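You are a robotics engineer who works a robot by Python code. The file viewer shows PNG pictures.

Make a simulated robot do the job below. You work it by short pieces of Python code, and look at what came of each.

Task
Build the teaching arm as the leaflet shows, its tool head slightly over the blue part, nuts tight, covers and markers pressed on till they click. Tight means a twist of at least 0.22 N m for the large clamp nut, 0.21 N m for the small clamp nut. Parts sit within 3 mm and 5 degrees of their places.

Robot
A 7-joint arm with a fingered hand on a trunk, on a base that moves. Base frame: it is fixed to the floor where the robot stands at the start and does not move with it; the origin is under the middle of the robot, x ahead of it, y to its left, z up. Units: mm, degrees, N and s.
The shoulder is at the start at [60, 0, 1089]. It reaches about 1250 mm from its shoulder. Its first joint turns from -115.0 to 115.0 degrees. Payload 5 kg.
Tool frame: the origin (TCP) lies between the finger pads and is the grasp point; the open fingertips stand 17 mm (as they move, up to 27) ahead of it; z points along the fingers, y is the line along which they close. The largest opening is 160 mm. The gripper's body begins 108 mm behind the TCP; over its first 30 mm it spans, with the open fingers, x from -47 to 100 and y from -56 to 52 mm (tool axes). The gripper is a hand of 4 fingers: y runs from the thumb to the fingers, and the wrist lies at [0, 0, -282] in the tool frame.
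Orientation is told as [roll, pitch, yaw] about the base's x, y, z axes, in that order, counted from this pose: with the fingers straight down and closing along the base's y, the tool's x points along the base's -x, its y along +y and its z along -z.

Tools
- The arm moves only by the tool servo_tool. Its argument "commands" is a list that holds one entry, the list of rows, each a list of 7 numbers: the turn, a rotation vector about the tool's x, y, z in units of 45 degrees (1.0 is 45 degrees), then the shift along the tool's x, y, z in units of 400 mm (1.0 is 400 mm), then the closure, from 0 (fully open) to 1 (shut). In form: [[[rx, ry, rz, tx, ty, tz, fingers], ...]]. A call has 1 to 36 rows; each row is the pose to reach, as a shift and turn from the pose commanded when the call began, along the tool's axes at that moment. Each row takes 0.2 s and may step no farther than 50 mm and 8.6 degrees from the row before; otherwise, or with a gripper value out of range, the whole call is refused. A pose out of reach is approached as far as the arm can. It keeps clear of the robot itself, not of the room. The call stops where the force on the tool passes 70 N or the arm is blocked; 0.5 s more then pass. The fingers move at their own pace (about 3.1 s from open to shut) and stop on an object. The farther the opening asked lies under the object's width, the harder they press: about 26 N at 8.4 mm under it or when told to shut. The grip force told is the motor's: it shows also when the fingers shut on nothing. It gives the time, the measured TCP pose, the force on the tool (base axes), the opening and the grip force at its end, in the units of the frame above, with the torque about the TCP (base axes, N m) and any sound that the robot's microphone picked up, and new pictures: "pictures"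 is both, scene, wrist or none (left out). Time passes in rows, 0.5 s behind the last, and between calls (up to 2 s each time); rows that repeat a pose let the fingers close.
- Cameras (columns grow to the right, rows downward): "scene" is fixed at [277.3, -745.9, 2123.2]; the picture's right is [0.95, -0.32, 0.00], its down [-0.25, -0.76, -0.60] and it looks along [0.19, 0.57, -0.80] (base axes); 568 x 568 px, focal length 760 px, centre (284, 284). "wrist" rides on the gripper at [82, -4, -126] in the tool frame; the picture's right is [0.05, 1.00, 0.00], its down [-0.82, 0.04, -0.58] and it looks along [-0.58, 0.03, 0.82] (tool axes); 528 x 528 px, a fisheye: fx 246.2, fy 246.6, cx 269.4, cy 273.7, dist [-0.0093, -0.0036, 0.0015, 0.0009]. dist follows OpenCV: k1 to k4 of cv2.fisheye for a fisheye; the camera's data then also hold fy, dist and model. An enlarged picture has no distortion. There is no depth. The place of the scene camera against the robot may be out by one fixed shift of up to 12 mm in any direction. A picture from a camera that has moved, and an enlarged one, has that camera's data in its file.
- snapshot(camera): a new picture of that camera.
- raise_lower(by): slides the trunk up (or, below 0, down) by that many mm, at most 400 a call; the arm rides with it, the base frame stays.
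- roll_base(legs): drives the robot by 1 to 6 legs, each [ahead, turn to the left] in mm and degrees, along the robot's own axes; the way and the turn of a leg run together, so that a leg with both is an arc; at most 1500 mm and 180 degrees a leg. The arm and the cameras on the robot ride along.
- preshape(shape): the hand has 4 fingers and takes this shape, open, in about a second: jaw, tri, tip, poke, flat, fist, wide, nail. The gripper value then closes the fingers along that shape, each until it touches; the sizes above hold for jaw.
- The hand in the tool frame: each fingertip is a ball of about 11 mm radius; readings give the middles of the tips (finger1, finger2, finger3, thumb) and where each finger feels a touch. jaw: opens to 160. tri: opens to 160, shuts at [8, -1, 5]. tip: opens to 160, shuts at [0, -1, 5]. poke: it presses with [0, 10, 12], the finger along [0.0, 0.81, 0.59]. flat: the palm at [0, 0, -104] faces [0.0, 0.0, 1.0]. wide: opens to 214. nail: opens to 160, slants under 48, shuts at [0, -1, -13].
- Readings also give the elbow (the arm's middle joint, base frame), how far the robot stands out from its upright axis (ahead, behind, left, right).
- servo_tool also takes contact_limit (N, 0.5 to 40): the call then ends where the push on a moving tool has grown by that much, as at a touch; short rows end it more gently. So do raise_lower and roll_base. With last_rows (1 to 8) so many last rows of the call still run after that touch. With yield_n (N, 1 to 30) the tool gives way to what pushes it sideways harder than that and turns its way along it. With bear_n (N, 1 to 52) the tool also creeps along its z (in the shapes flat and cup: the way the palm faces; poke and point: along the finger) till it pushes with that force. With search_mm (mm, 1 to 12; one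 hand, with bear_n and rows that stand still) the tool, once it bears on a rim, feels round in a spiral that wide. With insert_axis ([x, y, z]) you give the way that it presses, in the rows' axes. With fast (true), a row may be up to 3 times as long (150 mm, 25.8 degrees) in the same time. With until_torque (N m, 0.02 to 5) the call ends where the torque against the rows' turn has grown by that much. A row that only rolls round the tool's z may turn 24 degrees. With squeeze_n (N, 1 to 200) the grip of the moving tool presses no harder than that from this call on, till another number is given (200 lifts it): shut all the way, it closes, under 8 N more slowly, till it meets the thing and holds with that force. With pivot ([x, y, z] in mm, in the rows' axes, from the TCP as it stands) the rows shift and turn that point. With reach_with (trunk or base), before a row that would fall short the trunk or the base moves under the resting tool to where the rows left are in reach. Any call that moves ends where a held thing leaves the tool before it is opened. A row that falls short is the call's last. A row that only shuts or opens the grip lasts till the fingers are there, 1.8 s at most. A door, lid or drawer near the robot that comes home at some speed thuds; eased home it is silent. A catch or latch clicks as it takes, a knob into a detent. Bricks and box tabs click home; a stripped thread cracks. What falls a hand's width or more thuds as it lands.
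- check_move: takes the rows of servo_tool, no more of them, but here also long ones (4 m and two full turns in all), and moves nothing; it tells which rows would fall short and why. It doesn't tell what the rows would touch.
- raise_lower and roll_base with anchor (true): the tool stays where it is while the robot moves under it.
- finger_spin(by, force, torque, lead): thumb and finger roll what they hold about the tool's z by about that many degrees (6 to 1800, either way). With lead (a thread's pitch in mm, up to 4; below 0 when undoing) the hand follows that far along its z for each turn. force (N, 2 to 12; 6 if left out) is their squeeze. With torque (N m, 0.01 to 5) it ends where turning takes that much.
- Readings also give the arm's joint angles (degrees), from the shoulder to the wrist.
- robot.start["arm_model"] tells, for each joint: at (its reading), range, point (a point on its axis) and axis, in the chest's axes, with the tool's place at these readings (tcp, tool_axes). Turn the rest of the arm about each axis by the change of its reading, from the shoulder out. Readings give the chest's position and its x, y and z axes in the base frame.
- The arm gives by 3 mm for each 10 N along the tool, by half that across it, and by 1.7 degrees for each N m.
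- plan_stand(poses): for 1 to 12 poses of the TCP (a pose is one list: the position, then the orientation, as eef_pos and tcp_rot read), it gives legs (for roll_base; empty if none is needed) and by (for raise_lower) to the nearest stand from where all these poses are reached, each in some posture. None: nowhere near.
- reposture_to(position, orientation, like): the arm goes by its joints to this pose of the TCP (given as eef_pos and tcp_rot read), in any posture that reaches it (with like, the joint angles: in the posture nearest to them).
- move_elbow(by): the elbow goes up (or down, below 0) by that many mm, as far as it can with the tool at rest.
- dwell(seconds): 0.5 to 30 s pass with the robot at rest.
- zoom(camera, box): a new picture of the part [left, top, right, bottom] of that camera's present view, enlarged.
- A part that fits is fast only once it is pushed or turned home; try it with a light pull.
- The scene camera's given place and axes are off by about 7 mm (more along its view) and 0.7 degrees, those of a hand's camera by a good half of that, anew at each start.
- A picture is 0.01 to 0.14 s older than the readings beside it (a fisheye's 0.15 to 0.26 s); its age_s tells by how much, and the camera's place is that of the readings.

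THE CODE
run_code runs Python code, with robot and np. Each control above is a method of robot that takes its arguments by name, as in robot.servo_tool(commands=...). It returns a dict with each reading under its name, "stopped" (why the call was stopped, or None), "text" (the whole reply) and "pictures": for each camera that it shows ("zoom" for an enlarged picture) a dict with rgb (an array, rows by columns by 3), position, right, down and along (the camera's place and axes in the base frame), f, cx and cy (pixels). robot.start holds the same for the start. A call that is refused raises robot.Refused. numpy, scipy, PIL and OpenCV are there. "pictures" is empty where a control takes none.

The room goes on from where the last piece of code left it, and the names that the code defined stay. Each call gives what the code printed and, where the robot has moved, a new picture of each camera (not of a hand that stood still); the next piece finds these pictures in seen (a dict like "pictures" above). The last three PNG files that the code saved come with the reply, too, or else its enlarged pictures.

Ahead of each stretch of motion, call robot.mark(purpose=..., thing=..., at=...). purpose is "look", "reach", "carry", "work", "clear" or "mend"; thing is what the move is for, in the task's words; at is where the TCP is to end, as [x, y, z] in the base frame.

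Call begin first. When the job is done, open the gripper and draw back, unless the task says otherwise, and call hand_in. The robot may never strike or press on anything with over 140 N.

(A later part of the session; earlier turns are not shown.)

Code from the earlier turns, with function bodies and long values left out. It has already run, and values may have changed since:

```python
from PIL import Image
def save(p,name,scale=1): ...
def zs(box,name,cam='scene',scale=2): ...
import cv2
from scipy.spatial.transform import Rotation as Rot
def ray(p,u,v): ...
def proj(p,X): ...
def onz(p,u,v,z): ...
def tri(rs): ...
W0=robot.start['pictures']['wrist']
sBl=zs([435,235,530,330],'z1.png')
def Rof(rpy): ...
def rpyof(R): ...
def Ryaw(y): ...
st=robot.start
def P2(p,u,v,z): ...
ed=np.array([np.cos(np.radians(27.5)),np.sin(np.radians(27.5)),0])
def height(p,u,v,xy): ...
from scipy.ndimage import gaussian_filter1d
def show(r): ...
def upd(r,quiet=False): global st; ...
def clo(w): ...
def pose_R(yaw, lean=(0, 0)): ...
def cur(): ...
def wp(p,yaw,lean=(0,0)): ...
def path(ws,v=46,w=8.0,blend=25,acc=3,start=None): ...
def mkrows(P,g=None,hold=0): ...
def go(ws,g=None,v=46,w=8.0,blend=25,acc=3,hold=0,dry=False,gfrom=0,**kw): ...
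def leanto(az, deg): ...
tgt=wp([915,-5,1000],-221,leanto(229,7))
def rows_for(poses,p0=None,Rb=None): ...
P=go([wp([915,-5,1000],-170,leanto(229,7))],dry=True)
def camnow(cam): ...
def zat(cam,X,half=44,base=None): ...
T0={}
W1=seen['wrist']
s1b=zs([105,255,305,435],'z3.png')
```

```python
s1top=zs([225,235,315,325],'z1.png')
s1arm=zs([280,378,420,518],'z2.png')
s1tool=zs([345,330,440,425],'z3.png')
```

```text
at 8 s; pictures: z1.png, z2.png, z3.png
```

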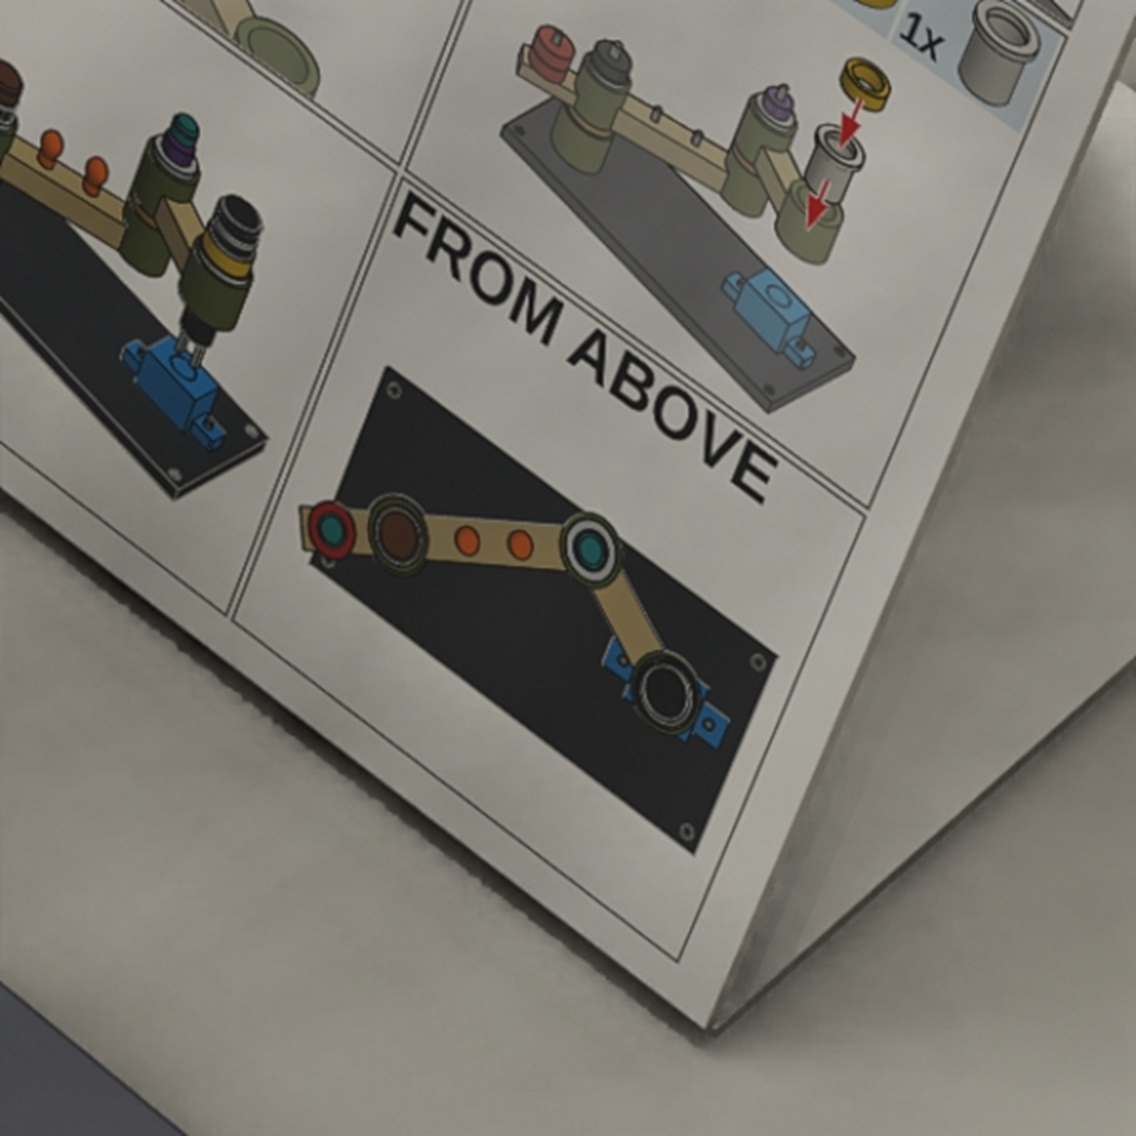

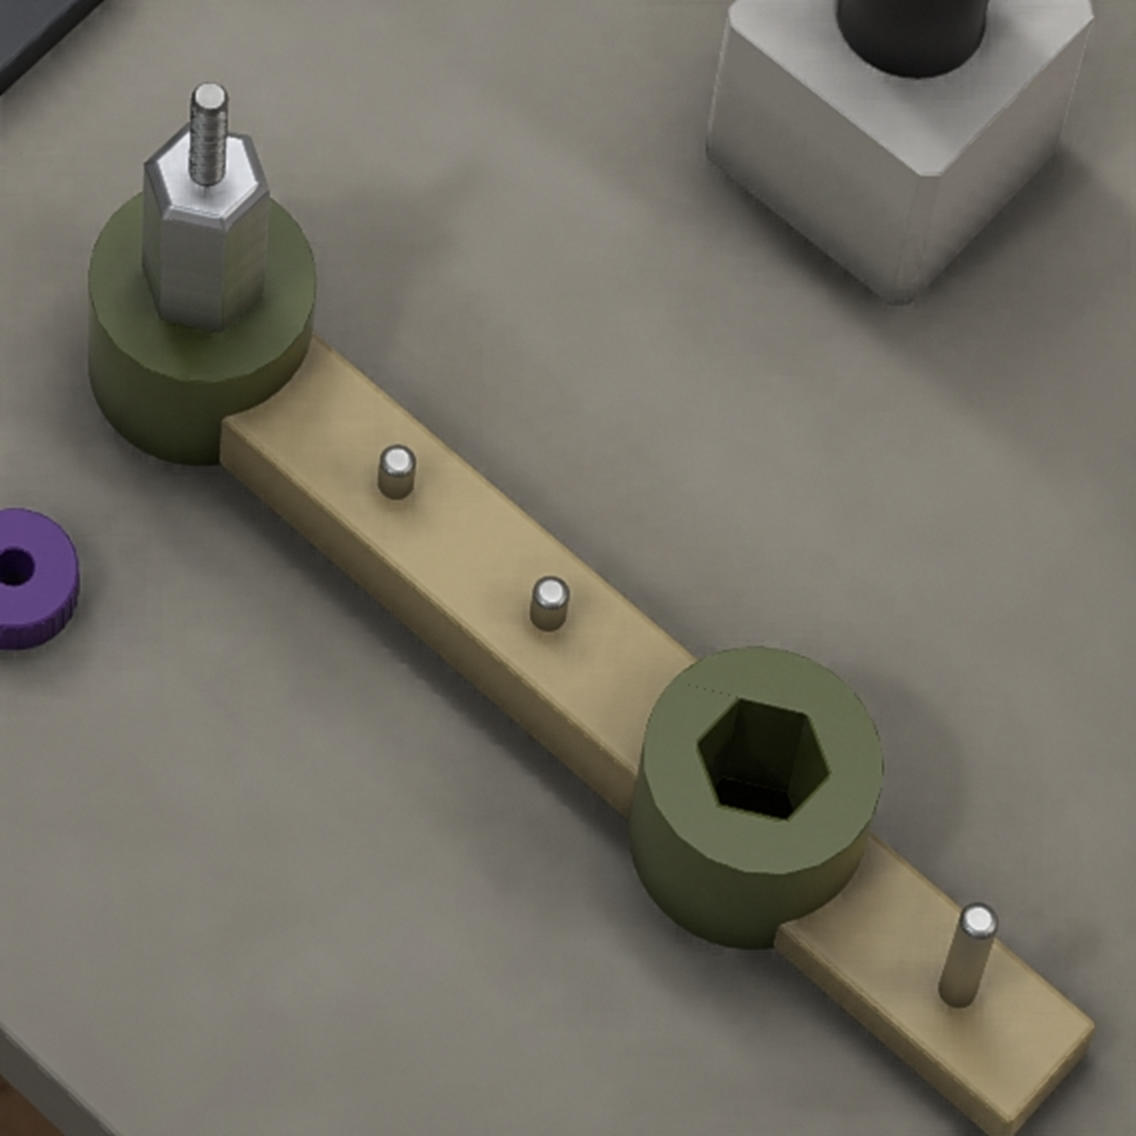

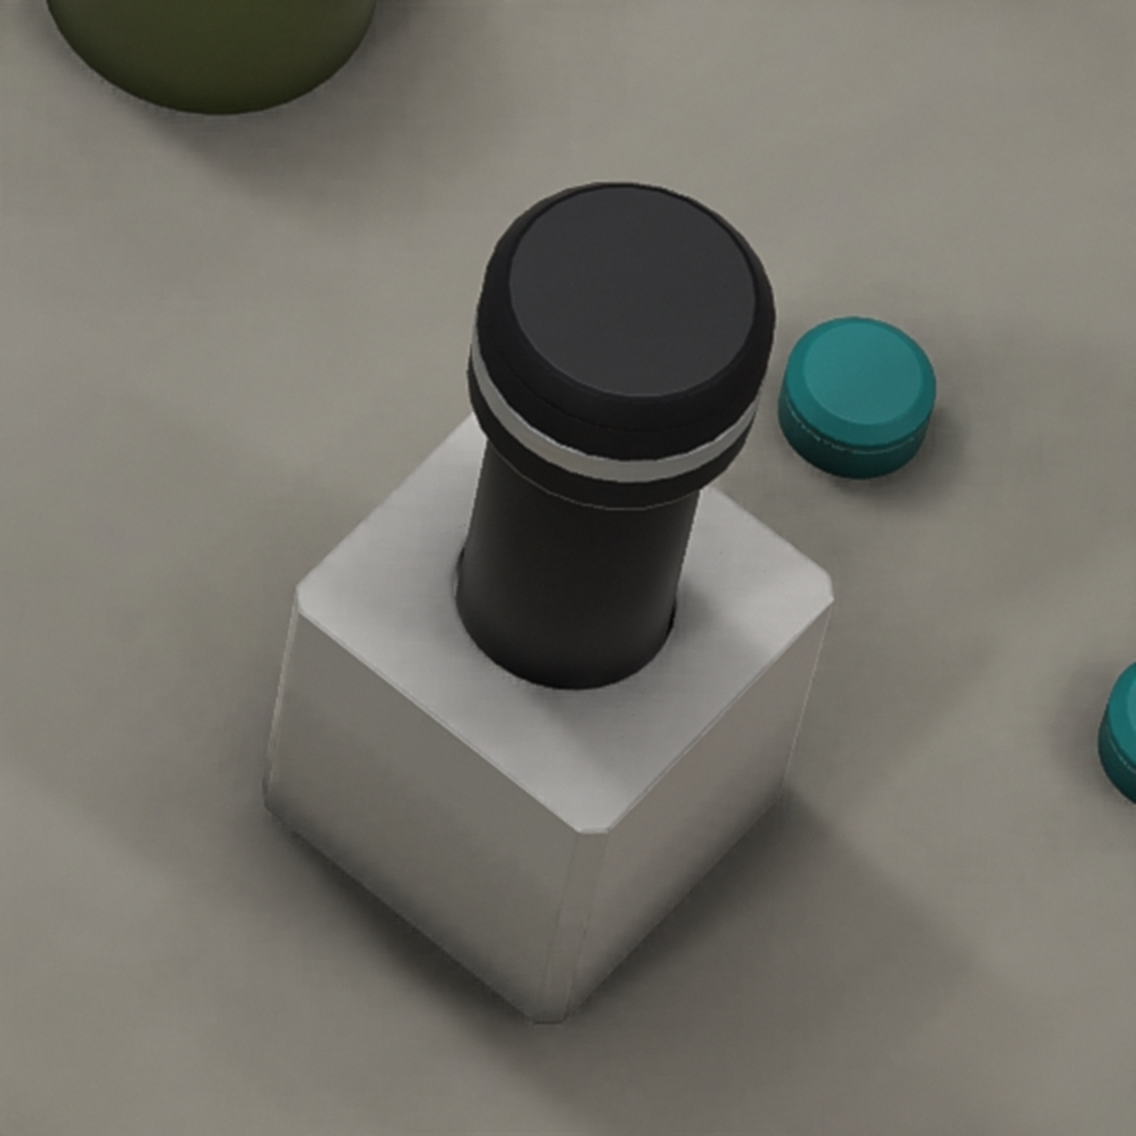

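```python
from scipy.optimize import least_squares
from scipy.ndimage import map_coordinates,gaussian_filter
def circ(X,r,th,N=None):
    if N is None: a=np.array([1.,0,0]);b=np.array([0,1.,0])
    else:
        a=np.cross([0,1,0],N);a/=np.linalg.norm(a);b=np.cross(N,a)
    return np.array(X)+r*(np.cos(th)[:,None]*a+np.sin(th)[:,None]*b)
def edges(p,uv,nr,srch,sig=1.0):
    im=p.setdefault('_sm',gaussian_filter(np.sqrt(p['rgb'].astype(float)+4),(sig,sig,0)))
    s=np.arange(-srch,srch+.01,.25)
    Q=uv[:,None,:]+s[None,:,None]*nr[:,None,:]
    V=np.stack([map_coordinates(im[...,c],[Q[...,1]-.5,Q[...,0]-.5],order=1,mode='nearest') for c in range(3)],-1)
    g=np.linalg.norm(np.gradient(gaussian_filter1d(V,2,axis=1),axis=1),axis=-1)
    k=(g*np.exp(-.5*(s/(srch*1.0))**2)).argmax(1);ok=(k>1)&(k<len(s)-2)
    n=p['rgb'].shape[0];ok&=(uv>2).all(1)&(uv<n-2).all(1)
    return uv+s[k][:,None]*nr,g[np.arange(len(k)),k],ok
def fitc(p,X,r,srch=(10,5,3),arc=None,fixr=False,freez=False,N=None):
    th=np.linspace(0,2*np.pi,120,endpoint=False) if arc is None else np.radians(np.concatenate([np.linspace(a,b,int(abs(b-a)/3)+2) for a,b in np.reshape(arc,(-1,2))]))
    X=np.array(X,float)
    for sr in srch:
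        uv=proj(p,circ(X,r,th,N));t=proj(p,circ(X,r,th+.01,N))-uv;t/=np.linalg.norm(t,axis=1)[:,None];nr=np.stack([t[:,1],-t[:,0]],1)
        E,g,ok=edges(p,uv,nr,sr);ok&=g>0.15*np.percentile(g,75)
        def un(q): return (np.array([q[0],q[1],X[2]+(q[2] if freez else 0)]), r+(0 if (fixr or freez) else q[2]))
        def res(q):
            Xq,rq=un(q);return np.r_[((proj(p,circ(Xq,rq,th,N))-E)*nr).sum(1)[ok],1e-4*q[2]]
        o=least_squares(res,[X[0],X[1],0],loss='cauchy',f_scale=max(.5,sr/5));X,r=un(o.x)
    e=np.abs(res(np.array([X[0],X[1],0]))[:-1])
    p.setdefault('_ov',[]).append((proj(p,circ(X,r,np.linspace(0,6.283,90),N)),E[ok]))
    return X,r,float(np.mean(e<1.0))*ok.mean()
def ov(p,sz=None,pts=None):
    im=p['rgb'].copy();n=im.shape[0];k=2;im=cv2.resize(im,None,fx=k,fy=k,interpolation=cv2.INTER_CUBIC)
    for c,E in p.get('_ov',[]):
        for q in c[::2]: cv2.circle(im,(int(q[0]*k),int(q[1]*k)),1,(255,0,255),-1)
    if pts is not None:
        for q in proj(p,pts): cv2.drawMarker(im,(int(q[0]*k),int(q[1]*k)),(255,0,0),cv2.MARKER_CROSS,12,1)
    return im if sz is None else cv2.resize(im,(sz,sz),interpolation=cv2.INTER_AREA)
def sheet(ps,name,cols=3,sz=528,raw=False):
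    ims=[(cv2.resize(p['rgb'],(sz,sz)) if raw else ov(p,sz)) if isinstance(p,dict) else cv2.resize(p,(sz,sz)) for p in ps]
    while len(ims)%cols: ims.append(np.zeros_like(ims[0]))
    Image.fromarray(np.vstack([np.hstack(ims[i:i+cols]) for i in range(0,len(ims),cols)])).save(name)
def zbox(cam,u,v,half):
    n=528 if cam=='wrist' else 568
    u=int(np.clip(round(u),half,n-half));v=int(np.clip(round(v),half,n-half))
    return robot.zoom(camera=cam,box=[u-half,v-half,u+half,v+half])['pictures']['zoom']
T1={n:zbox('wrist',*a) for n,a in dict(blue=(259,176,52),yellow=(372,108,32),red=(471,150,26),washer=(508,210,20),teal=(467,214,20),m2=(377,180,20),hex=(322,300,32),bush=(260,332,30),tool=(500,350,28)).items()}
sheet(list(T1.values()),'z1.png',raw=True)
sheet([T0[k] for k in ['purple','washer','red','teal','yellow','pins','sfr','sbr','sfl']],'z2.png',raw=True)
TS={n:zbox('scene',*a) for n,a in dict(blue=(480,282,32),yellow=(511,339,24),red=(490,395,24),washer=(445,441,24),teal=(443,391,24),m2=(471,331,24),hex=(397,289,24),bush=(377,248,24),purple=(282,449,24)).items()}
sheet(list(TS.values()),'z3.png',raw=True)
```

```text
at 8 s; pictures: z1.png, z2.png, z3.png
```

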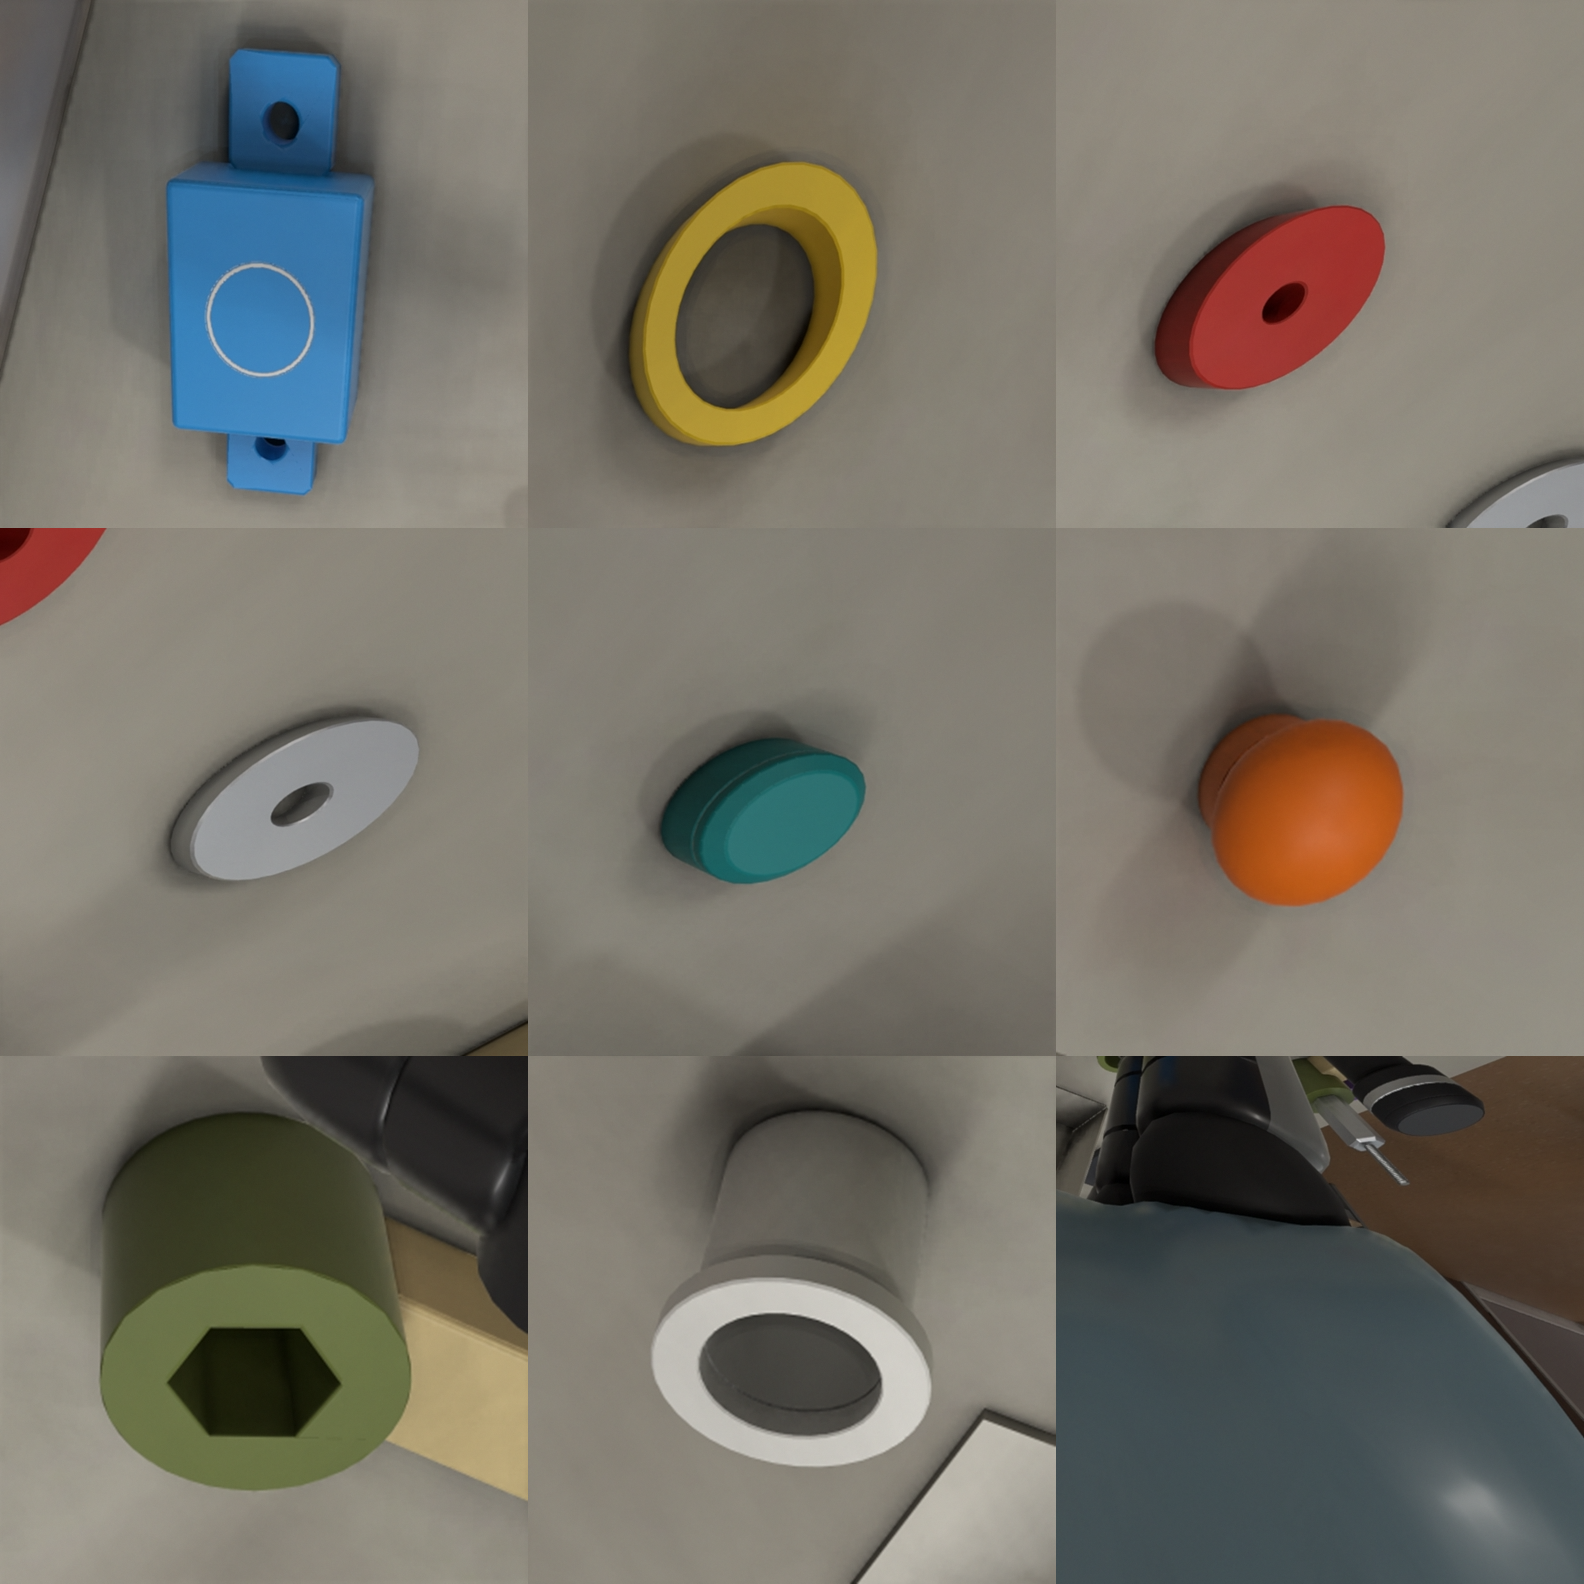

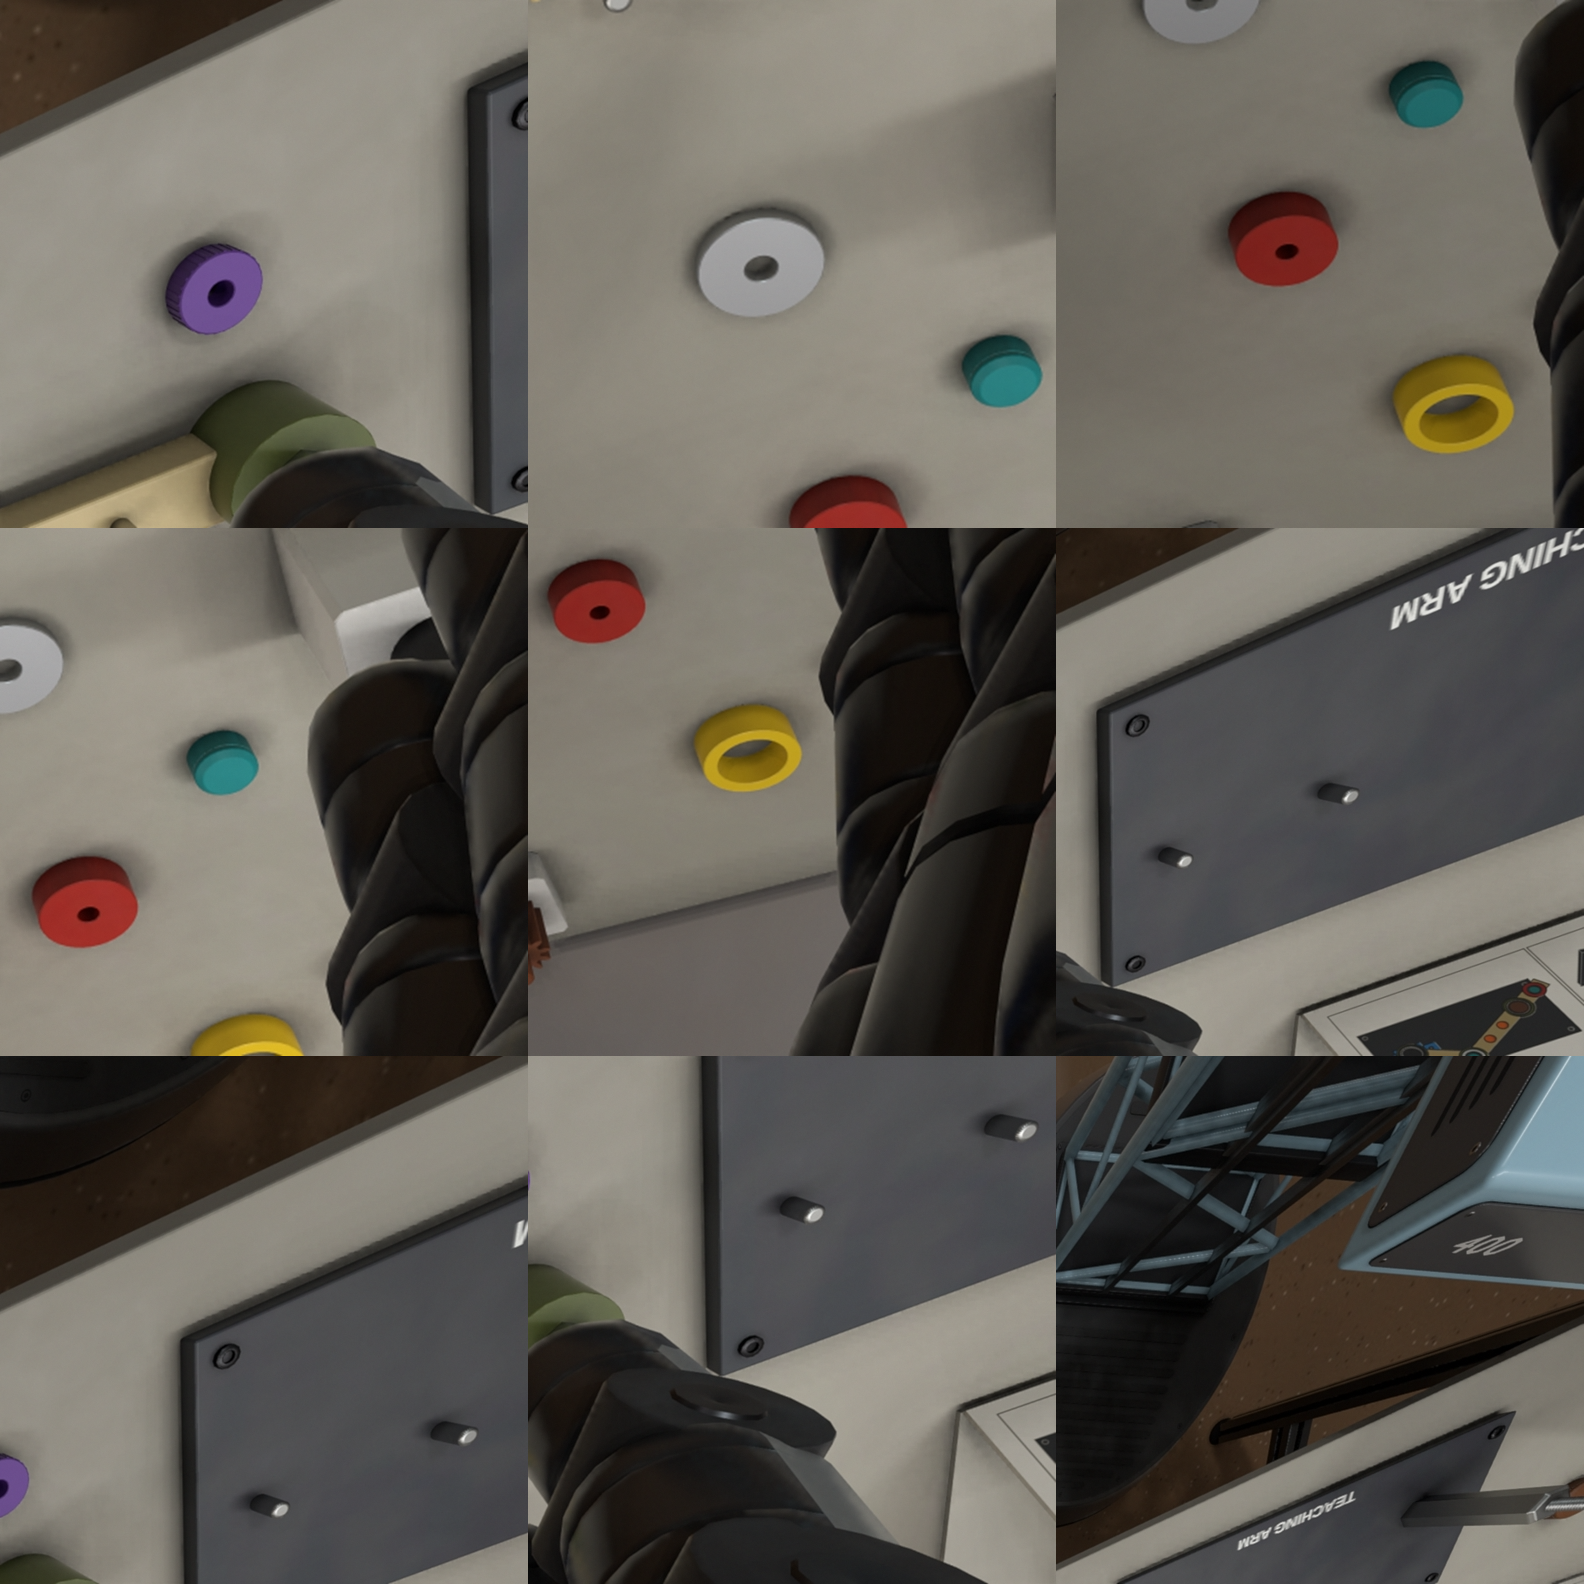

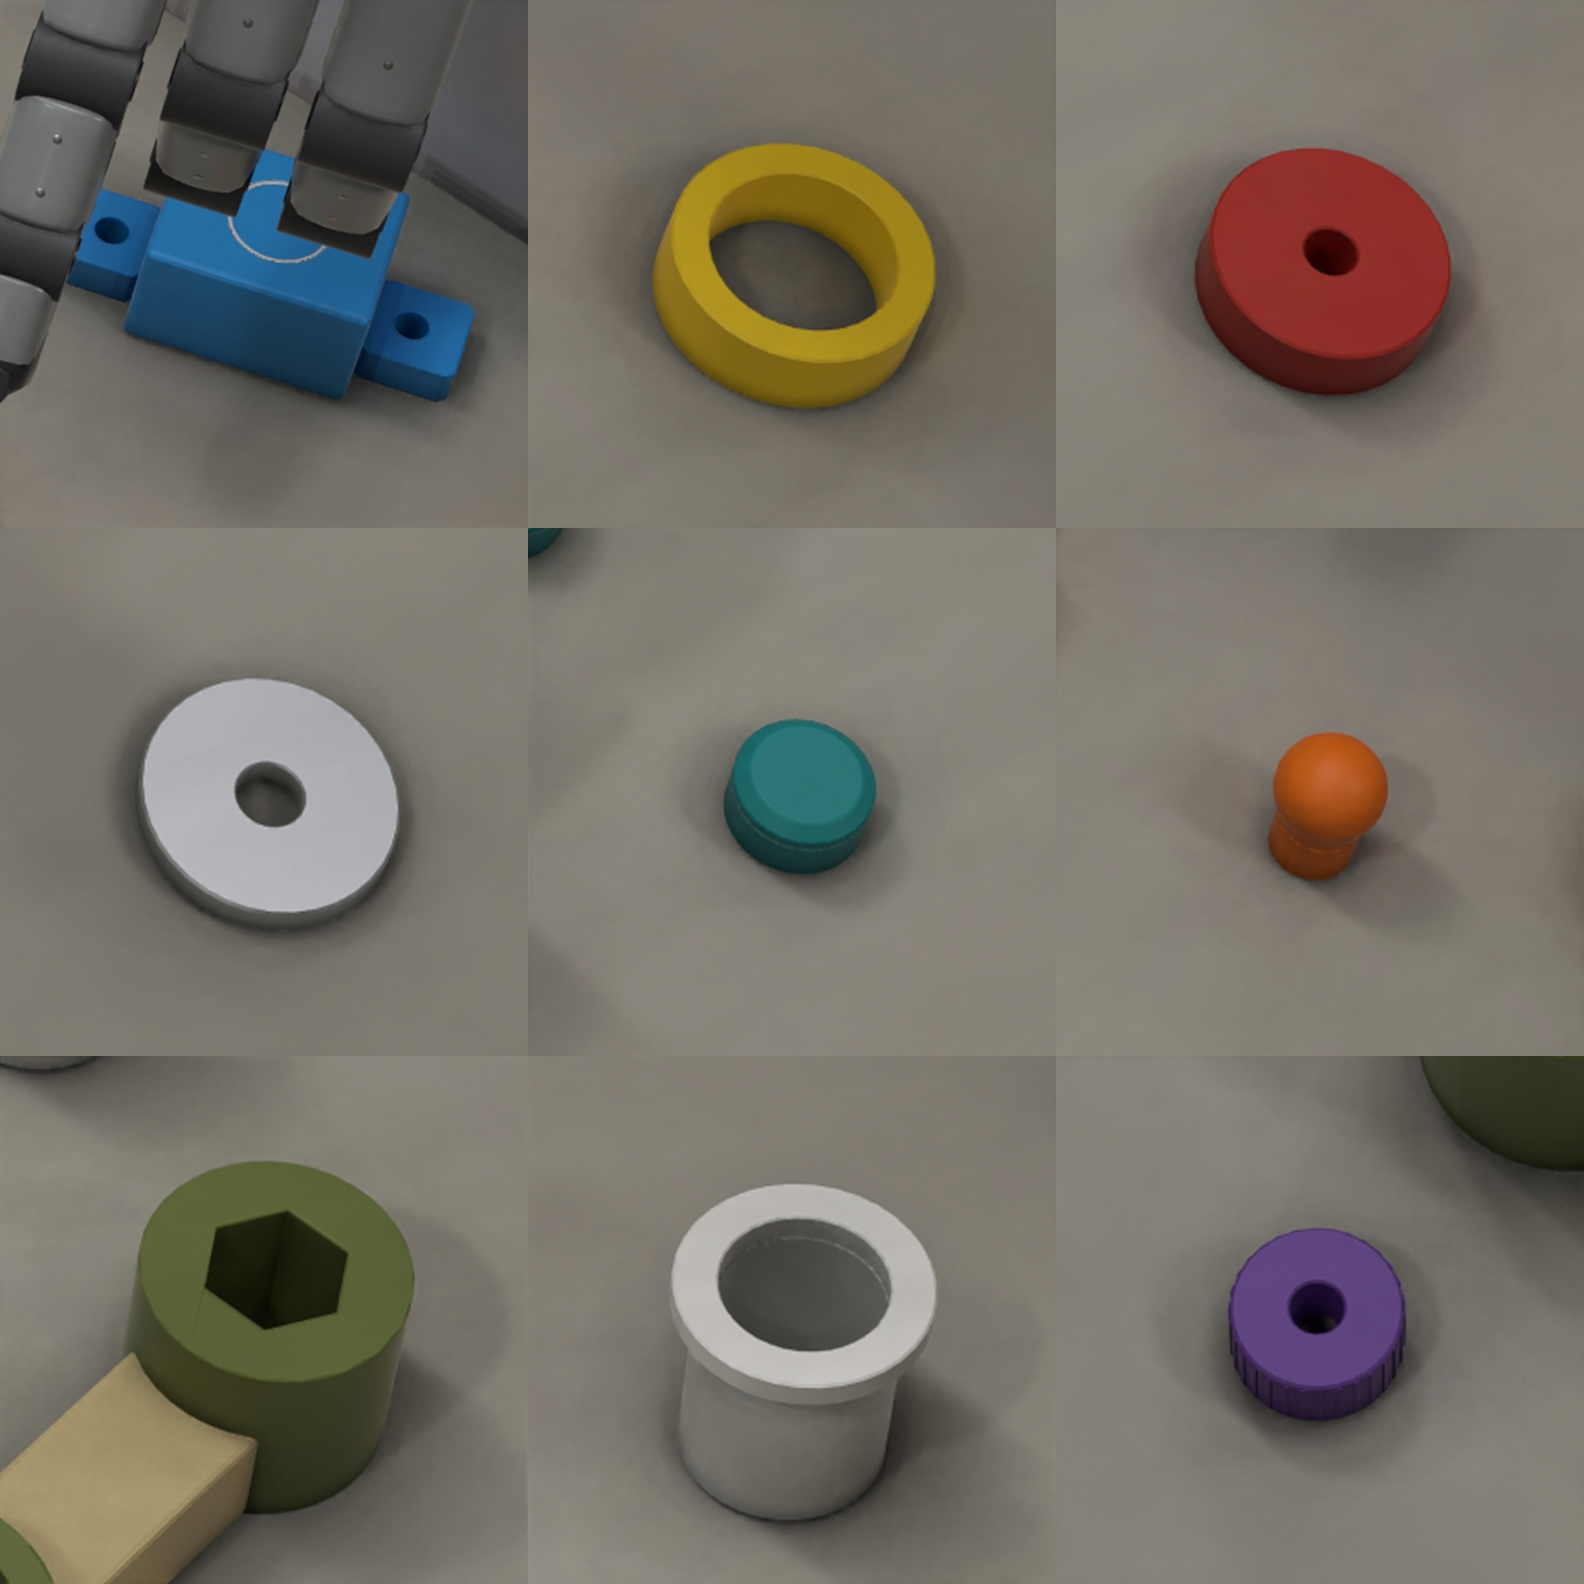

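```python
OBS=[]  # (name, kind, view id, nominal camera dict, u, v)
def nom(p): return p.get('_nom',p)
def add(name,p,u,v,view): OBS.append((name,'s' if view=='S' else 'w',view,{k:nom(p)[k] for k in nom(p) if k not in('rgb','_sm','_ov')},float(u),float(v)))
def addc(name,p,u,v,view,z,r,**kw):
    X,r,q=fitc(p,onz(p,u,v,z),r,**kw);uv=proj(p,X)[0];add(name,p,*uv,view);print(name,view,X,round(r,2),round(q,2),uv)
k=568/528
addc('bluering',T1['blue'],260,319,'W1',860,13.3,srch=(6,3));add('bluehR',T1['blue'],280,123,'W1')
addc('yellow',T1['yellow'],231,306,'W1',845,17);addc('red',T1['red'],228,302,'W1',842,4.5,srch=(6,3))
addc('washer',T1['washer'],302,276,'W1',833,5.5,srch=(6,3));add('teal',T1['teal'],259,298,'W1');add('m2',T1['m2'],252,284,'W1')
addc('hex',T1['hex'],254,318,'W1',868,26);addc('bush',T1['bush'],263,316,'W1',869,16);add('stud2',T1['tool'],349,127,'W1')
for n,t,u,v in [('purple','purple',221,293),('washer','washer',233,268),('red','red',231,251),('teal','teal',225,244),('yellow','yellow',224,234),('pinA','pins',294,268),('pinB','pins',129,332),('sfr','pins',81,197),('sbr','pins',79,436),('sfl','sfl',440,376),('sbl','sfl',431,522),('cwpin','hub',80,354),('mp1','p2',171,280),('mp2','p2',315,224)]: add(n,T0[t],u,v,'W0')
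addc('bluering',sBl,280,250,'S',860,13.3,srch=(5,3));add('bluehR',sBl,376,326,'S')
addc('yellow',TS['yellow'],276*k,252*k,'S',845,17);addc('red',TS['red'],275*k,251*k,'S',842,4.5,srch=(6,3));addc('washer',TS['washer'],270*k,266*k,'S',833,5.5,srch=(6,3))
add('teal',TS['teal'],277*k,246*k,'S');add('m2',TS['m2'],274*k,259*k,'S');addc('hex',TS['hex'],276*k,214*k,'S',868,26);addc('bush',TS['bush'],277*k,228*k,'S',869,16);addc('purple',TS['purple'],261*k,251*k,'S',842,4.5,srch=(6,3))
for n,u,v in [('pinA',714,646),('pinB',876,785),('sfr',745,986),('sbr',1039,717),('sfl',97,402),('sbl',390,179)]: add(n,s1b,u/2,v/2,'S')
for n,u,v in [('cwpin',979,920),('mp1',551,591),('mp2',398,460),('stud2',210,96)]: add(n,s1arm,u/2,v/2,'S')
CAL={'w':np.zeros(6),'s':np.zeros(6)}
def corr(p,c):
    q=dict(p);Rc=np.stack([p['right'],p['down'],p['along']],1);u,_,vt=np.linalg.svd(Rc);Rc=u@vt
    q['position']=np.array(p['position'])+Rc@c[:3];Rn=Rc@Rot.from_rotvec(c[3:],degrees=True).as_matrix()
    q['right'],q['down'],q['along']=Rn.T;return q
PT={}
def bundle(verbose=True,sv=(.25,.04)):
    names=sorted({o[0] for o in OBS if len({x[2] for x in OBS if x[0]==o[0]})>1});views=sorted({o[2] for o in OBS if o[1]=='w'})
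    ob=[o for o in OBS if o[0] in names]
    for n in names:
        if n not in PT:
            o=[x for x in ob if x[0]==n];PT[n]=tri([ray(corr(x[3],CAL[x[1]]),x[4],x[5]) for x in o])[0]
            if not 800<PT[n][2]<1100: PT[n]=onz(o[0][3],o[0][4],o[0][5],840)
    nv=len(views)
    def res(x):
        cw,cs=x[:6],x[6:12];dv=x[12:12+6*nv].reshape(-1,6);P=x[12+6*nv:].reshape(-1,3);out=[]
        for n,kd,vw,p,u,v in ob:
            q=corr(p,cs if kd=='s' else cw+dv[views.index(vw)]);X=P[names.index(n)]
            o,d=ray(q,u,v);e=X-o;D=np.linalg.norm(e);e=e/D-d
            out.append(e*D/np.hypot(.08,D*(.00015 if kd=='s' else .0007)))
        out+= [cw/np.r_[[3]*3,[.4]*3],cs/np.r_[[9]*3,[.7]*3],(dv/np.r_[[sv[0]]*3,[sv[1]]*3]).ravel()]
        for grp in LEVEL:
            zz=np.array([P[names.index(n)][2] for n in grp if n in names])
            if len(zz)>1: out.append((zz-zz.mean())/.1)
        for n,zz in FIXZ.items():
            if n in names: out.append([(P[names.index(n)][2]-zz)/.3])
        return np.concatenate(out)
    x0=np.r_[CAL['w'],CAL['s'],np.zeros(6*nv),np.concatenate([PT[n] for n in names])]
    o=least_squares(res,x0,loss='soft_l1',x_scale='jac',max_nfev=30);x=o.x
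    CAL['w']=x[:6];CAL['s']=x[6:12];sd=np.sqrt(np.diag(np.linalg.inv(o.jac.T@o.jac)))
    r=np.linalg.norm(res(x)[:3*len(ob)].reshape(-1,3),axis=1)
    with np.printoptions(precision=2):
        print('w',CAL['w'],'sd',sd[:6]);print('s',CAL['s'],'sd',sd[6:12]);print('rms',np.sqrt((r**2).mean()),[(ob[i][0],ob[i][2],round(r[i],1)) for i in np.argsort(-r)[:4]])
        if verbose:
            for i,vw in enumerate(views): print(vw,x[12+6*i:18+6*i])
    for i,n in enumerate(names):
        PT[n]=x[12+6*nv+3*i:][:3].copy()
        if verbose: print(n,PT[n],sd[12+6*nv+3*i:][:3])
LEVEL=[['sfr','sbr','sfl','sbl'],['pinA','pinB'],['mp1','mp2']];FIXZ={}
bundle()
```

```text
bluering W1 [947.5   6.2 860. ] 13.32 0.78 [260.7 319.6]
yellow W1 [ 943.7 -147.6  845. ] 17.93 0.8 [229.6 312.4]
red W1 [ 839.8 -251.9  842. ] 4.73 1.0 [227.3 303.4]
washer W1 [ 711.4 -313.2  833. ] 5.85 0.98 [299.9 276.6]
hex W1 [757.1  41.6 868. ] 27.48 0.86 [253.5 327.4]
bush W1 [752.2 161.  869. ] 18.28 1.0 [262.1 320.1]
bluering S [974.3  34.1 860. ] 13.27 1.0 [280.8 250.3]
yellow S [ 968.4 -113.1  845. ] 16.81 1.0 [296.2 270.9]
red S [ 870.6 -211.4  842. ] 4.5 1.0 [295.4 271.6]
washer S [ 749.7 -268.8  833. ] 5.86 0.98 [290.8 286.6]
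hex S [797.   66.1 868. ] 25.74 0.88 [297.3 230.7]
bush S [798.6 176.6 869. ] 16.8 1.0 [297.5 246.1]
purple S [ 459.  -189.9  842. ] 4.52 0.99 [280.9 271.6]
w [-0.24  0.94 -0.45 -0.41  0.01 -0.02] sd [2.59 2.92 2.79 0.46 0.3  0.35]
s [ 0.54  1.63 -7.21 -0.06  0.02  0.36] sd [7.85 8.02 7.86 0.35 0.3  0.4 ]
rms 10.428592394677564 [('mp1', 'W0', np.float64(29.1)), ('mp2', 'W0', np.float64(23.3)), ('stud2', 'W1', np.float64(22.7)), ('bush', 'W1', np.float64(17.8))]
W0 [ 1.44 -0.09  0.06 -0.23  0.11 -0.04]
W1 [-0.84  0.21 -0.22 -0.03 -0.12  0.02]
bluehR [976.1 -27.2 884.1] [3.3 3.4 9.6]
bluering [950.2  -4.5 907.4] [2.9 3.9 9.4]
bush [780.8 135.5 910. ] [2.9 6.5 7.7]
cwpin [ 614.9 -354.8  890.5] [4.  4.3 8.8]
hex [781.6  33.2 902.5] [2.7 4.7 5.4]
m2 [881.2 -99.4 883.1] [2.6 2.4 6.2]
mp1 [ 574.6 -228.1  816. ] [ 6.6 11.6 24.6]
mp2 [ 553.1 -186.3  816. ] [ 6.2 12.5 24.6]
pinA [423.1  23.1 831.5] [ 4.5 14.9 22.5]
pinB [460.3 -45.  831.7] [ 5.1 16.3 22.5]
purple [ 456.1 -196.3  846. ] [ 4.6 10.1 22.3]
red [ 853. -231.  872.] [2.8 2.7 5. ]
sbl [359.2 193.1 915.5] [ 4.1 24.2 30.2]
sbr [525.3 -28.4 814.4] [ 7.2 20.8 32.6]
sfl [240.3 184.2 845.9] [ 3.8 13.9 14.7]
sfr [398.1 -91.7 808.7] [ 3.9 18.3 26.5]
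stud2 [ 510.7 -166.1  979. ] [2.5 3.4 4.8]
teal [ 776.8 -194.6  872.1] [2.6 2.5 5.1]
washer [ 736.2 -286.4  863. ] [2.6 2.8 5. ]
yellow [ 946.2 -136.4  877.5] [3.1 2.7 5.9]
at 8 s; pictures: none, as the robot has not moved
```

```python
print(st['text'])
with np.printoptions(precision=4):
    for p in (W1,T1['blue'],T1['bush'],T1['washer'],W0,T0['hub']): print({k:v for k,v in p.items() if k not in('rgb','_sm','_ov')})
print(onz(W1,256,181,860),onz(W1,372,108,845),onz(W1,260,339,869),onz(W1,474,150,842))
print(onz(W0,332,287,833),onz(T0['washer'],233,268,833),onz(W0,389,182,842),onz(T0['purple'],221,293,842))
for n in ['mp1','mp2','cwpin','pinA','pinB','sfr','sbr','sfl','sbl','washer','red','yellow','teal','purple','stud2']:
    print(n,[(o[2],onz(o[3],o[4],o[5],850)[:2]) for o in OBS if o[0]==n])
```

```text
t: 7.7
eef_pos: [915.5, -5.7, 998.2]
tcp_rot: [-7.0, -0.3, 138.9]
ft_force: [0.6, -0.3, 1.1]
ft_torque: [0.0, 0.01, 0.0]
grip_width: 69.9
grasp_force: 0.0
shape: tri
fingertips: [[31.0, 45.3, 5.8], [0.0, 45.1, 5.4], [-29.2, 124.8, -15.1], [-0.5, -47.4, 3.8]]
joint angles: [-7.4, 47.2, -18.5, 65.1, 21.1, 66.6, 118.2]
elbow: [454.7, 37.3, 1396.2]
joints allow a turn about the tool's z of: [60.0, -330.0]
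trunk travel left (down, up): [-444.0, 546.0]
robot x, y, heading: [-1.2, -0.3, -0.1]
stands out: [995.0, 310.0, 350.0, 350.0]
chest position: [0.9, -0.2, 1088.2]
chest axes: [[1.0, 0.0, -0.0002], [0.0, 1.0, -0.0002], [0.0002, 0.0002, 1.0]]
{'position': array([ 969.7,  -69.5, 1123. ]), 'right': array([-0.6129, -0.781 , -0.1201]), 'down': array([-0.6858,  0.4503,  0.5719]), 'along': array([-0.3926,  0.4329, -0.8115]), 'f': 246.2, 'cx': 269.4, 'cy': 273.7, 'fy': 246.6, 'dist': array([-0.0093, -0.0036,  0.0015,  0.0009]), 'model': 'fisheye', 'age_s': 0.166}
{'position': array([ 969.7,  -69.5, 1123. ]), 'right': array([-0.6129, -0.781 , -0.1201]), 'down': array([-0.6858,  0.4503,  0.5719]), 'along': array([-0.3926,  0.4329, -0.8115]), 'f': 996.8, 'cx': 315.1, 'cy': 714.9, 'age_s': 0.166}
{'position': array([ 969.7,  -69.5, 1123. ]), 'right': array([-0.6129, -0.781 , -0.1201]), 'down': array([-0.6858,  0.4503,  0.5719]), 'along': array([-0.3926,  0.4329, -0.8115]), 'f': 1969.7, 'cx': 343.6, 'cy': -221.9, 'age_s': 0.166}
{'position': array([ 969.7,  -69.5, 1123. ]), 'right': array([-0.6129, -0.781 , -0.1201]), 'down': array([-0.6858,  0.4503,  0.5719]), 'along': array([-0.3926,  0.4329, -0.8115]), 'f': 774.2, 'cx': -984.0, 'cy': 606.3, 'age_s': 0.166}
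{'position': array([ 354.8, -469.9, 1336.1]), 'right': array([-0.0525,  0.9987, -0.0009]), 'down': array([0.8132, 0.0432, 0.5804]), 'along': array([ 0.5797,  0.0298, -0.8143]), 'f': 246.2, 'cx': 269.4, 'cy': 273.7, 'fy': 246.6, 'dist': array([-0.0093, -0.0036,  0.0015,  0.0009]), 'model': 'fisheye', 'age_s': 0.167}
{'position': array([ 354.8, -469.9, 1336.1]), 'right': array([-0.0525,  0.9987, -0.0009]), 'down': array([0.8132, 0.0432, 0.5804]), 'along': array([ 0.5797,  0.0298, -0.8143]), 'f': 1803.7, 'cx': -247.7, 'cy': 515.8, 'age_s': 0.167}
[947.7   6.9 860. ] [ 943.9 -146.2  845. ] [753.4 158.8 869. ] [ 840.4 -251.9  842. ]
[ 747.6 -282.   833. ] [ 748.1 -282.4  833. ] [ 448.5 -204.9  842. ] [ 451.2 -201.4  842. ]
mp1 [('W0', array([ 566.1, -248.5])), ('S', array([ 568.9, -236.3]))]
mp2 [('W0', array([ 543.9, -206.9])), ('S', array([ 547.8, -196.1]))]
cwpin [('W0', array([ 633.7, -353.6])), ('S', array([ 628.2, -335.8]))]
pinA [('W0', array([414.4,   9.7])), ('S', array([422.5,  15.4]))]
pinB [('W0', array([451.4, -61.3])), ('S', array([459. , -53.9]))]
sfr [('W0', array([ 387.6, -123.4])), ('S', array([ 396.4, -111.3]))]
sbr [('W0', array([511.9, -58. ])), ('S', array([519.3, -46.4]))]
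sfl [('W0', array([231.8, 171.7])), ('S', array([241.8, 182.7]))]
sbl [('W0', array([352.6, 306.6])), ('S', array([364.5, 247.1]))]
washer [('W1', array([ 726.6, -298.9])), ('W0', array([ 734.9, -288.7])), ('S', array([ 743.4, -275.1]))]
red [('W1', array([ 843.5, -246.7])), ('W0', array([ 863.1, -227.5])), ('S', array([ 866.8, -214.7]))]
yellow [('W1', array([ 944.2, -146.2])), ('W0', array([ 965.1, -127. ])), ('S', array([ 965.6, -115.6]))]
teal [('W1', array([ 762.4, -207.8])), ('W0', array([ 781.1, -192.4])), ('S', array([ 787.4, -177.8]))]
purple [('W0', array([ 449.7, -205.7])), ('S', array([ 457.9, -193.3]))]
stud2 [('W1', array([ 121.4, -267.2])), ('S', array([538.6, -95.6]))]
at 8 s; pictures: none, as the robot has not moved
```

```python
OBS[:]=[o for o in OBS if not(o[0]=='sbl' and o[2]=='W0')]
def bundle(verbose=True,sv=(.25,.04),show_names=None):
    names=sorted({o[0] for o in OBS if len({x[2] for x in OBS if x[0]==o[0]})>1});ob=[o for o in OBS if o[0] in names];views=sorted({o[2] for o in ob if o[1]=='w'})
    for n in names:
        if n not in PT:
            o=[x for x in ob if x[0]==n];PT[n]=tri([ray(corr(x[3],CAL[x[1]]),x[4],x[5]) for x in o])[0]
            if not 840<PT[n][2]<1100: PT[n]=onz(o[0][3],o[0][4],o[0][5],880)
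    nv=len(views)
    O=np.array([o[3]['position'] for o in ob],float);RC=[]
    for o in ob:
        u,_,vt=np.linalg.svd(np.stack([o[3]['right'],o[3]['down'],o[3]['along']],1));RC.append(u@vt)
    RC=np.array(RC);dc=np.array([np.linalg.solve(np.stack([o[3]['right'],o[3]['down'],o[3]['along']],1),ray(o[3],o[4],o[5])[1]) for o in ob]);dc/=np.linalg.norm(dc,axis=1)[:,None]
    iss=np.array([o[1]=='s' for o in ob]);vi=np.array([0 if o[1]=='s' else views.index(o[2]) for o in ob]);pi=np.array([names.index(o[0]) for o in ob])
    def res(x):
        cw,cs=x[:6],x[6:12];dv=x[12:12+6*nv].reshape(-1,6);P=x[12+6*nv:].reshape(-1,3)
        c=np.where(iss[:,None],cs,cw+dv[vi]);o=O+np.einsum('nij,nj->ni',RC,c[:,:3]);d=np.einsum('nij,nj->ni',RC,Rot.from_rotvec(c[:,3:],degrees=True).apply(dc))
        e=P[pi]-o;D=np.linalg.norm(e,axis=1)[:,None];e=(e/D-d)*D/np.hypot(.08,D*np.where(iss,.00015,.0007)[:,None])
        out=[e.ravel(),cw/np.r_[[3]*3,[.4]*3],cs/np.r_[[9]*3,[.7]*3],(dv/np.r_[[sv[0]]*3,[sv[1]]*3]).ravel()]
        for grp in LEVEL:
            zz=np.array([P[names.index(n)][2] for n in grp if n in names])
            if len(zz)>1: out.append((zz-zz.mean())/.1)
        for n,zz in FIXZ.items():
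            if n in names: out.append([(P[names.index(n)][2]-zz)/.3])
        return np.concatenate(out)
    x0=np.r_[CAL['w'],CAL['s'],np.zeros(6*nv),np.concatenate([PT[n] for n in names])]
    o=least_squares(res,x0,method='lm');o=least_squares(res,o.x,loss='soft_l1',f_scale=2,x_scale='jac',max_nfev=60);x=o.x
    CAL['w']=x[:6];CAL['s']=x[6:12];sd=np.sqrt(np.diag(np.linalg.inv(o.jac.T@o.jac)))
    r=np.linalg.norm(res(x)[:3*len(ob)].reshape(-1,3),axis=1)
    with np.printoptions(precision=2):
        print('w',CAL['w'],'sd',sd[:6]);print('s',CAL['s'],'sd',sd[6:12]);print('rms',round(np.sqrt((r**2).mean()),2),[(ob[i][0],ob[i][2],round(float(r[i]),1)) for i in np.argsort(-r)[:4]])
        if verbose:
            for i,vw in enumerate(views): print(vw,x[12+6*i:18+6*i])
    for i,n in enumerate(names):
        PT[n]=x[12+6*nv+3*i:][:3].copy()
        if verbose or (show_names and n in show_names): print(n,PT[n],sd[12+6*nv+3*i:][:3])
PT.clear();CAL={'w':np.zeros(6),'s':np.zeros(6)};bundle()
```

```text
w [-0.74  2.62  0.47  0.18  0.05  0.22] sd [1.77 2.58 2.6  0.13 0.18 0.24]
s [-3.61 13.98  3.6  -0.05  0.08  0.18] sd [5.21 3.88 5.08 0.13 0.22 0.27]
rms 0.53 [('teal', 'W0', 2.3), ('yellow', 'W0', 0.8), ('teal', 'S', 0.7), ('red', 'W0', 0.7)]
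W0 [-0.    0.02 -0.01 -0.    0.   -0.  ]
W1 [-0.   -0.    0.02  0.   -0.    0.01]
bluehR [976.8 -24.7 862.2] [1.7 1.9 3.5]
bluering [948.3   0.2 885.7] [1.7 1.8 3.4]
bush [776.6 136.  898.7] [1.6 1.4 3.2]
cwpin [ 603.3 -366.8  905.9] [1.5 1.1 4.3]
hex [776.5  32.4 893.2] [1.2 1.1 3.3]
m2 [ 876.5 -102.3  871. ] [1.3 1.4 3.4]
mp1 [ 551.7 -264.9  887.2] [1.1 1.2 4.5]
mp2 [ 531.6 -226.1  887.2] [0.9 1.3 4.5]
pinA [412.5 -19.4 882.3] [0.8 2.6 5. ]
pinB [447.4 -86.5 882.3] [0.6 2.1 5. ]
purple [ 447.1 -217.   873. ] [1.  2.6 6.7]
red [ 848.1 -236.3  865.9] [1.4 1.3 3.4]
sbr [508.2 -72.  868.6] [0.8 2.2 5.3]
sfl [238.1 152.7 868.6] [1.9 4.3 5.3]
sfr [ 388.1 -134.8  868.6] [0.7 2.1 5.3]
stud2 [ 504.9 -174.5  975.5] [0.7 0.9 3.2]
teal [ 770.7 -199.6  864.9] [1.  1.  3.4]
washer [ 730.  -292.1  858.2] [1.1 1.  3.4]
yellow [ 944.  -140.7  867.8] [1.6 1.7 3.4]
at 8 s; pictures: none, as the robot has not moved
```

```python
def C(p):
    n=nom(p);q=corr({k:v for k,v in n.items() if k!='_ov'},CAL['w'] if n['rgb'].shape[0]==528 else CAL['s']);q['_nom']=n;return q
def tool2base(x,s=None):
    s=s or st;return np.array(s['eef_pos'])+np.array(x,float)@Rof(s['tcp_rot']).T
def sph(p,X,r):
    v=np.array(X)-p['position'];D=np.linalg.norm(v);v/=D
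    return proj(p,circ(np.array(X)-v*r*r/D,r*np.sqrt(1-(r/D)**2),np.linspace(0,6.283,90),v))
def Z(cam,X,half=44):
    b=C(camnow(cam));u,v=proj(b,X)[0];return C(zbox(cam,u,v,half))
tips=np.array([[30,45.2,5.6],[0,45.2,5.6],[0,-47.3,3.8]])
ps=[]
for t in tips:
    X=tool2base(t);p=Z('wrist',X,36);p['_ov']=[(sph(p,X,11),None)];ps.append(p)
p=Z('scene',tool2base([15,20,0]),48);p['_ov']=[(sph(p,tool2base(t),11),None) for t in tips];ps.append(p)
sheet(ps,'z1.png',cols=2,sz=700)
q=C(sBl);zt=853
b1=P2(q,337,660,zt);b2=P2(q,652,759,zt);print(b1,b2,height(q,688,648,b2))
for uv in [(435,364),(750,463),(688,648),(370,548),(561,500)]: print(P2(q,*uv,885.7))
for uv in [(318,513),(752,652)]: print(P2(q,*uv,862.2))
e1=P2(q,100,0,zt);e2=P2(q,1136,672,zt);print(np.degrees(np.arctan2(*(e2-e1)[[1,0]])),e1@ed,e2@ed,PT['bluering']@ed)
q=C(T1['blue'])
for uv in [(168,181),(362,198),(346,442),(173,425)]: print(onz(q,*uv,884.7))
```

```text
[913.8   1.9 853. ] [955.1 -34.2 853. ] [954.5 -33.6 884.5]
[941.5  33.6 885.7]
[982.4  -2.8 885.7]
[953.8 -34.3 885.7]
[913.    1.6 885.7]
[948.3   0.4 885.7]
[920.2  25.8 862.2]
[976.9 -24.8 862.2]
-62.27063206997561 903.2357412349561 904.1129855675041 841.2720368239425
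[982.6  -1.8 884.7]
[954.2 -33.5 884.7]
[913.4   1.9 884.7]
[942.3  34.4 884.7]
at 8 s; pictures: z1.png
```

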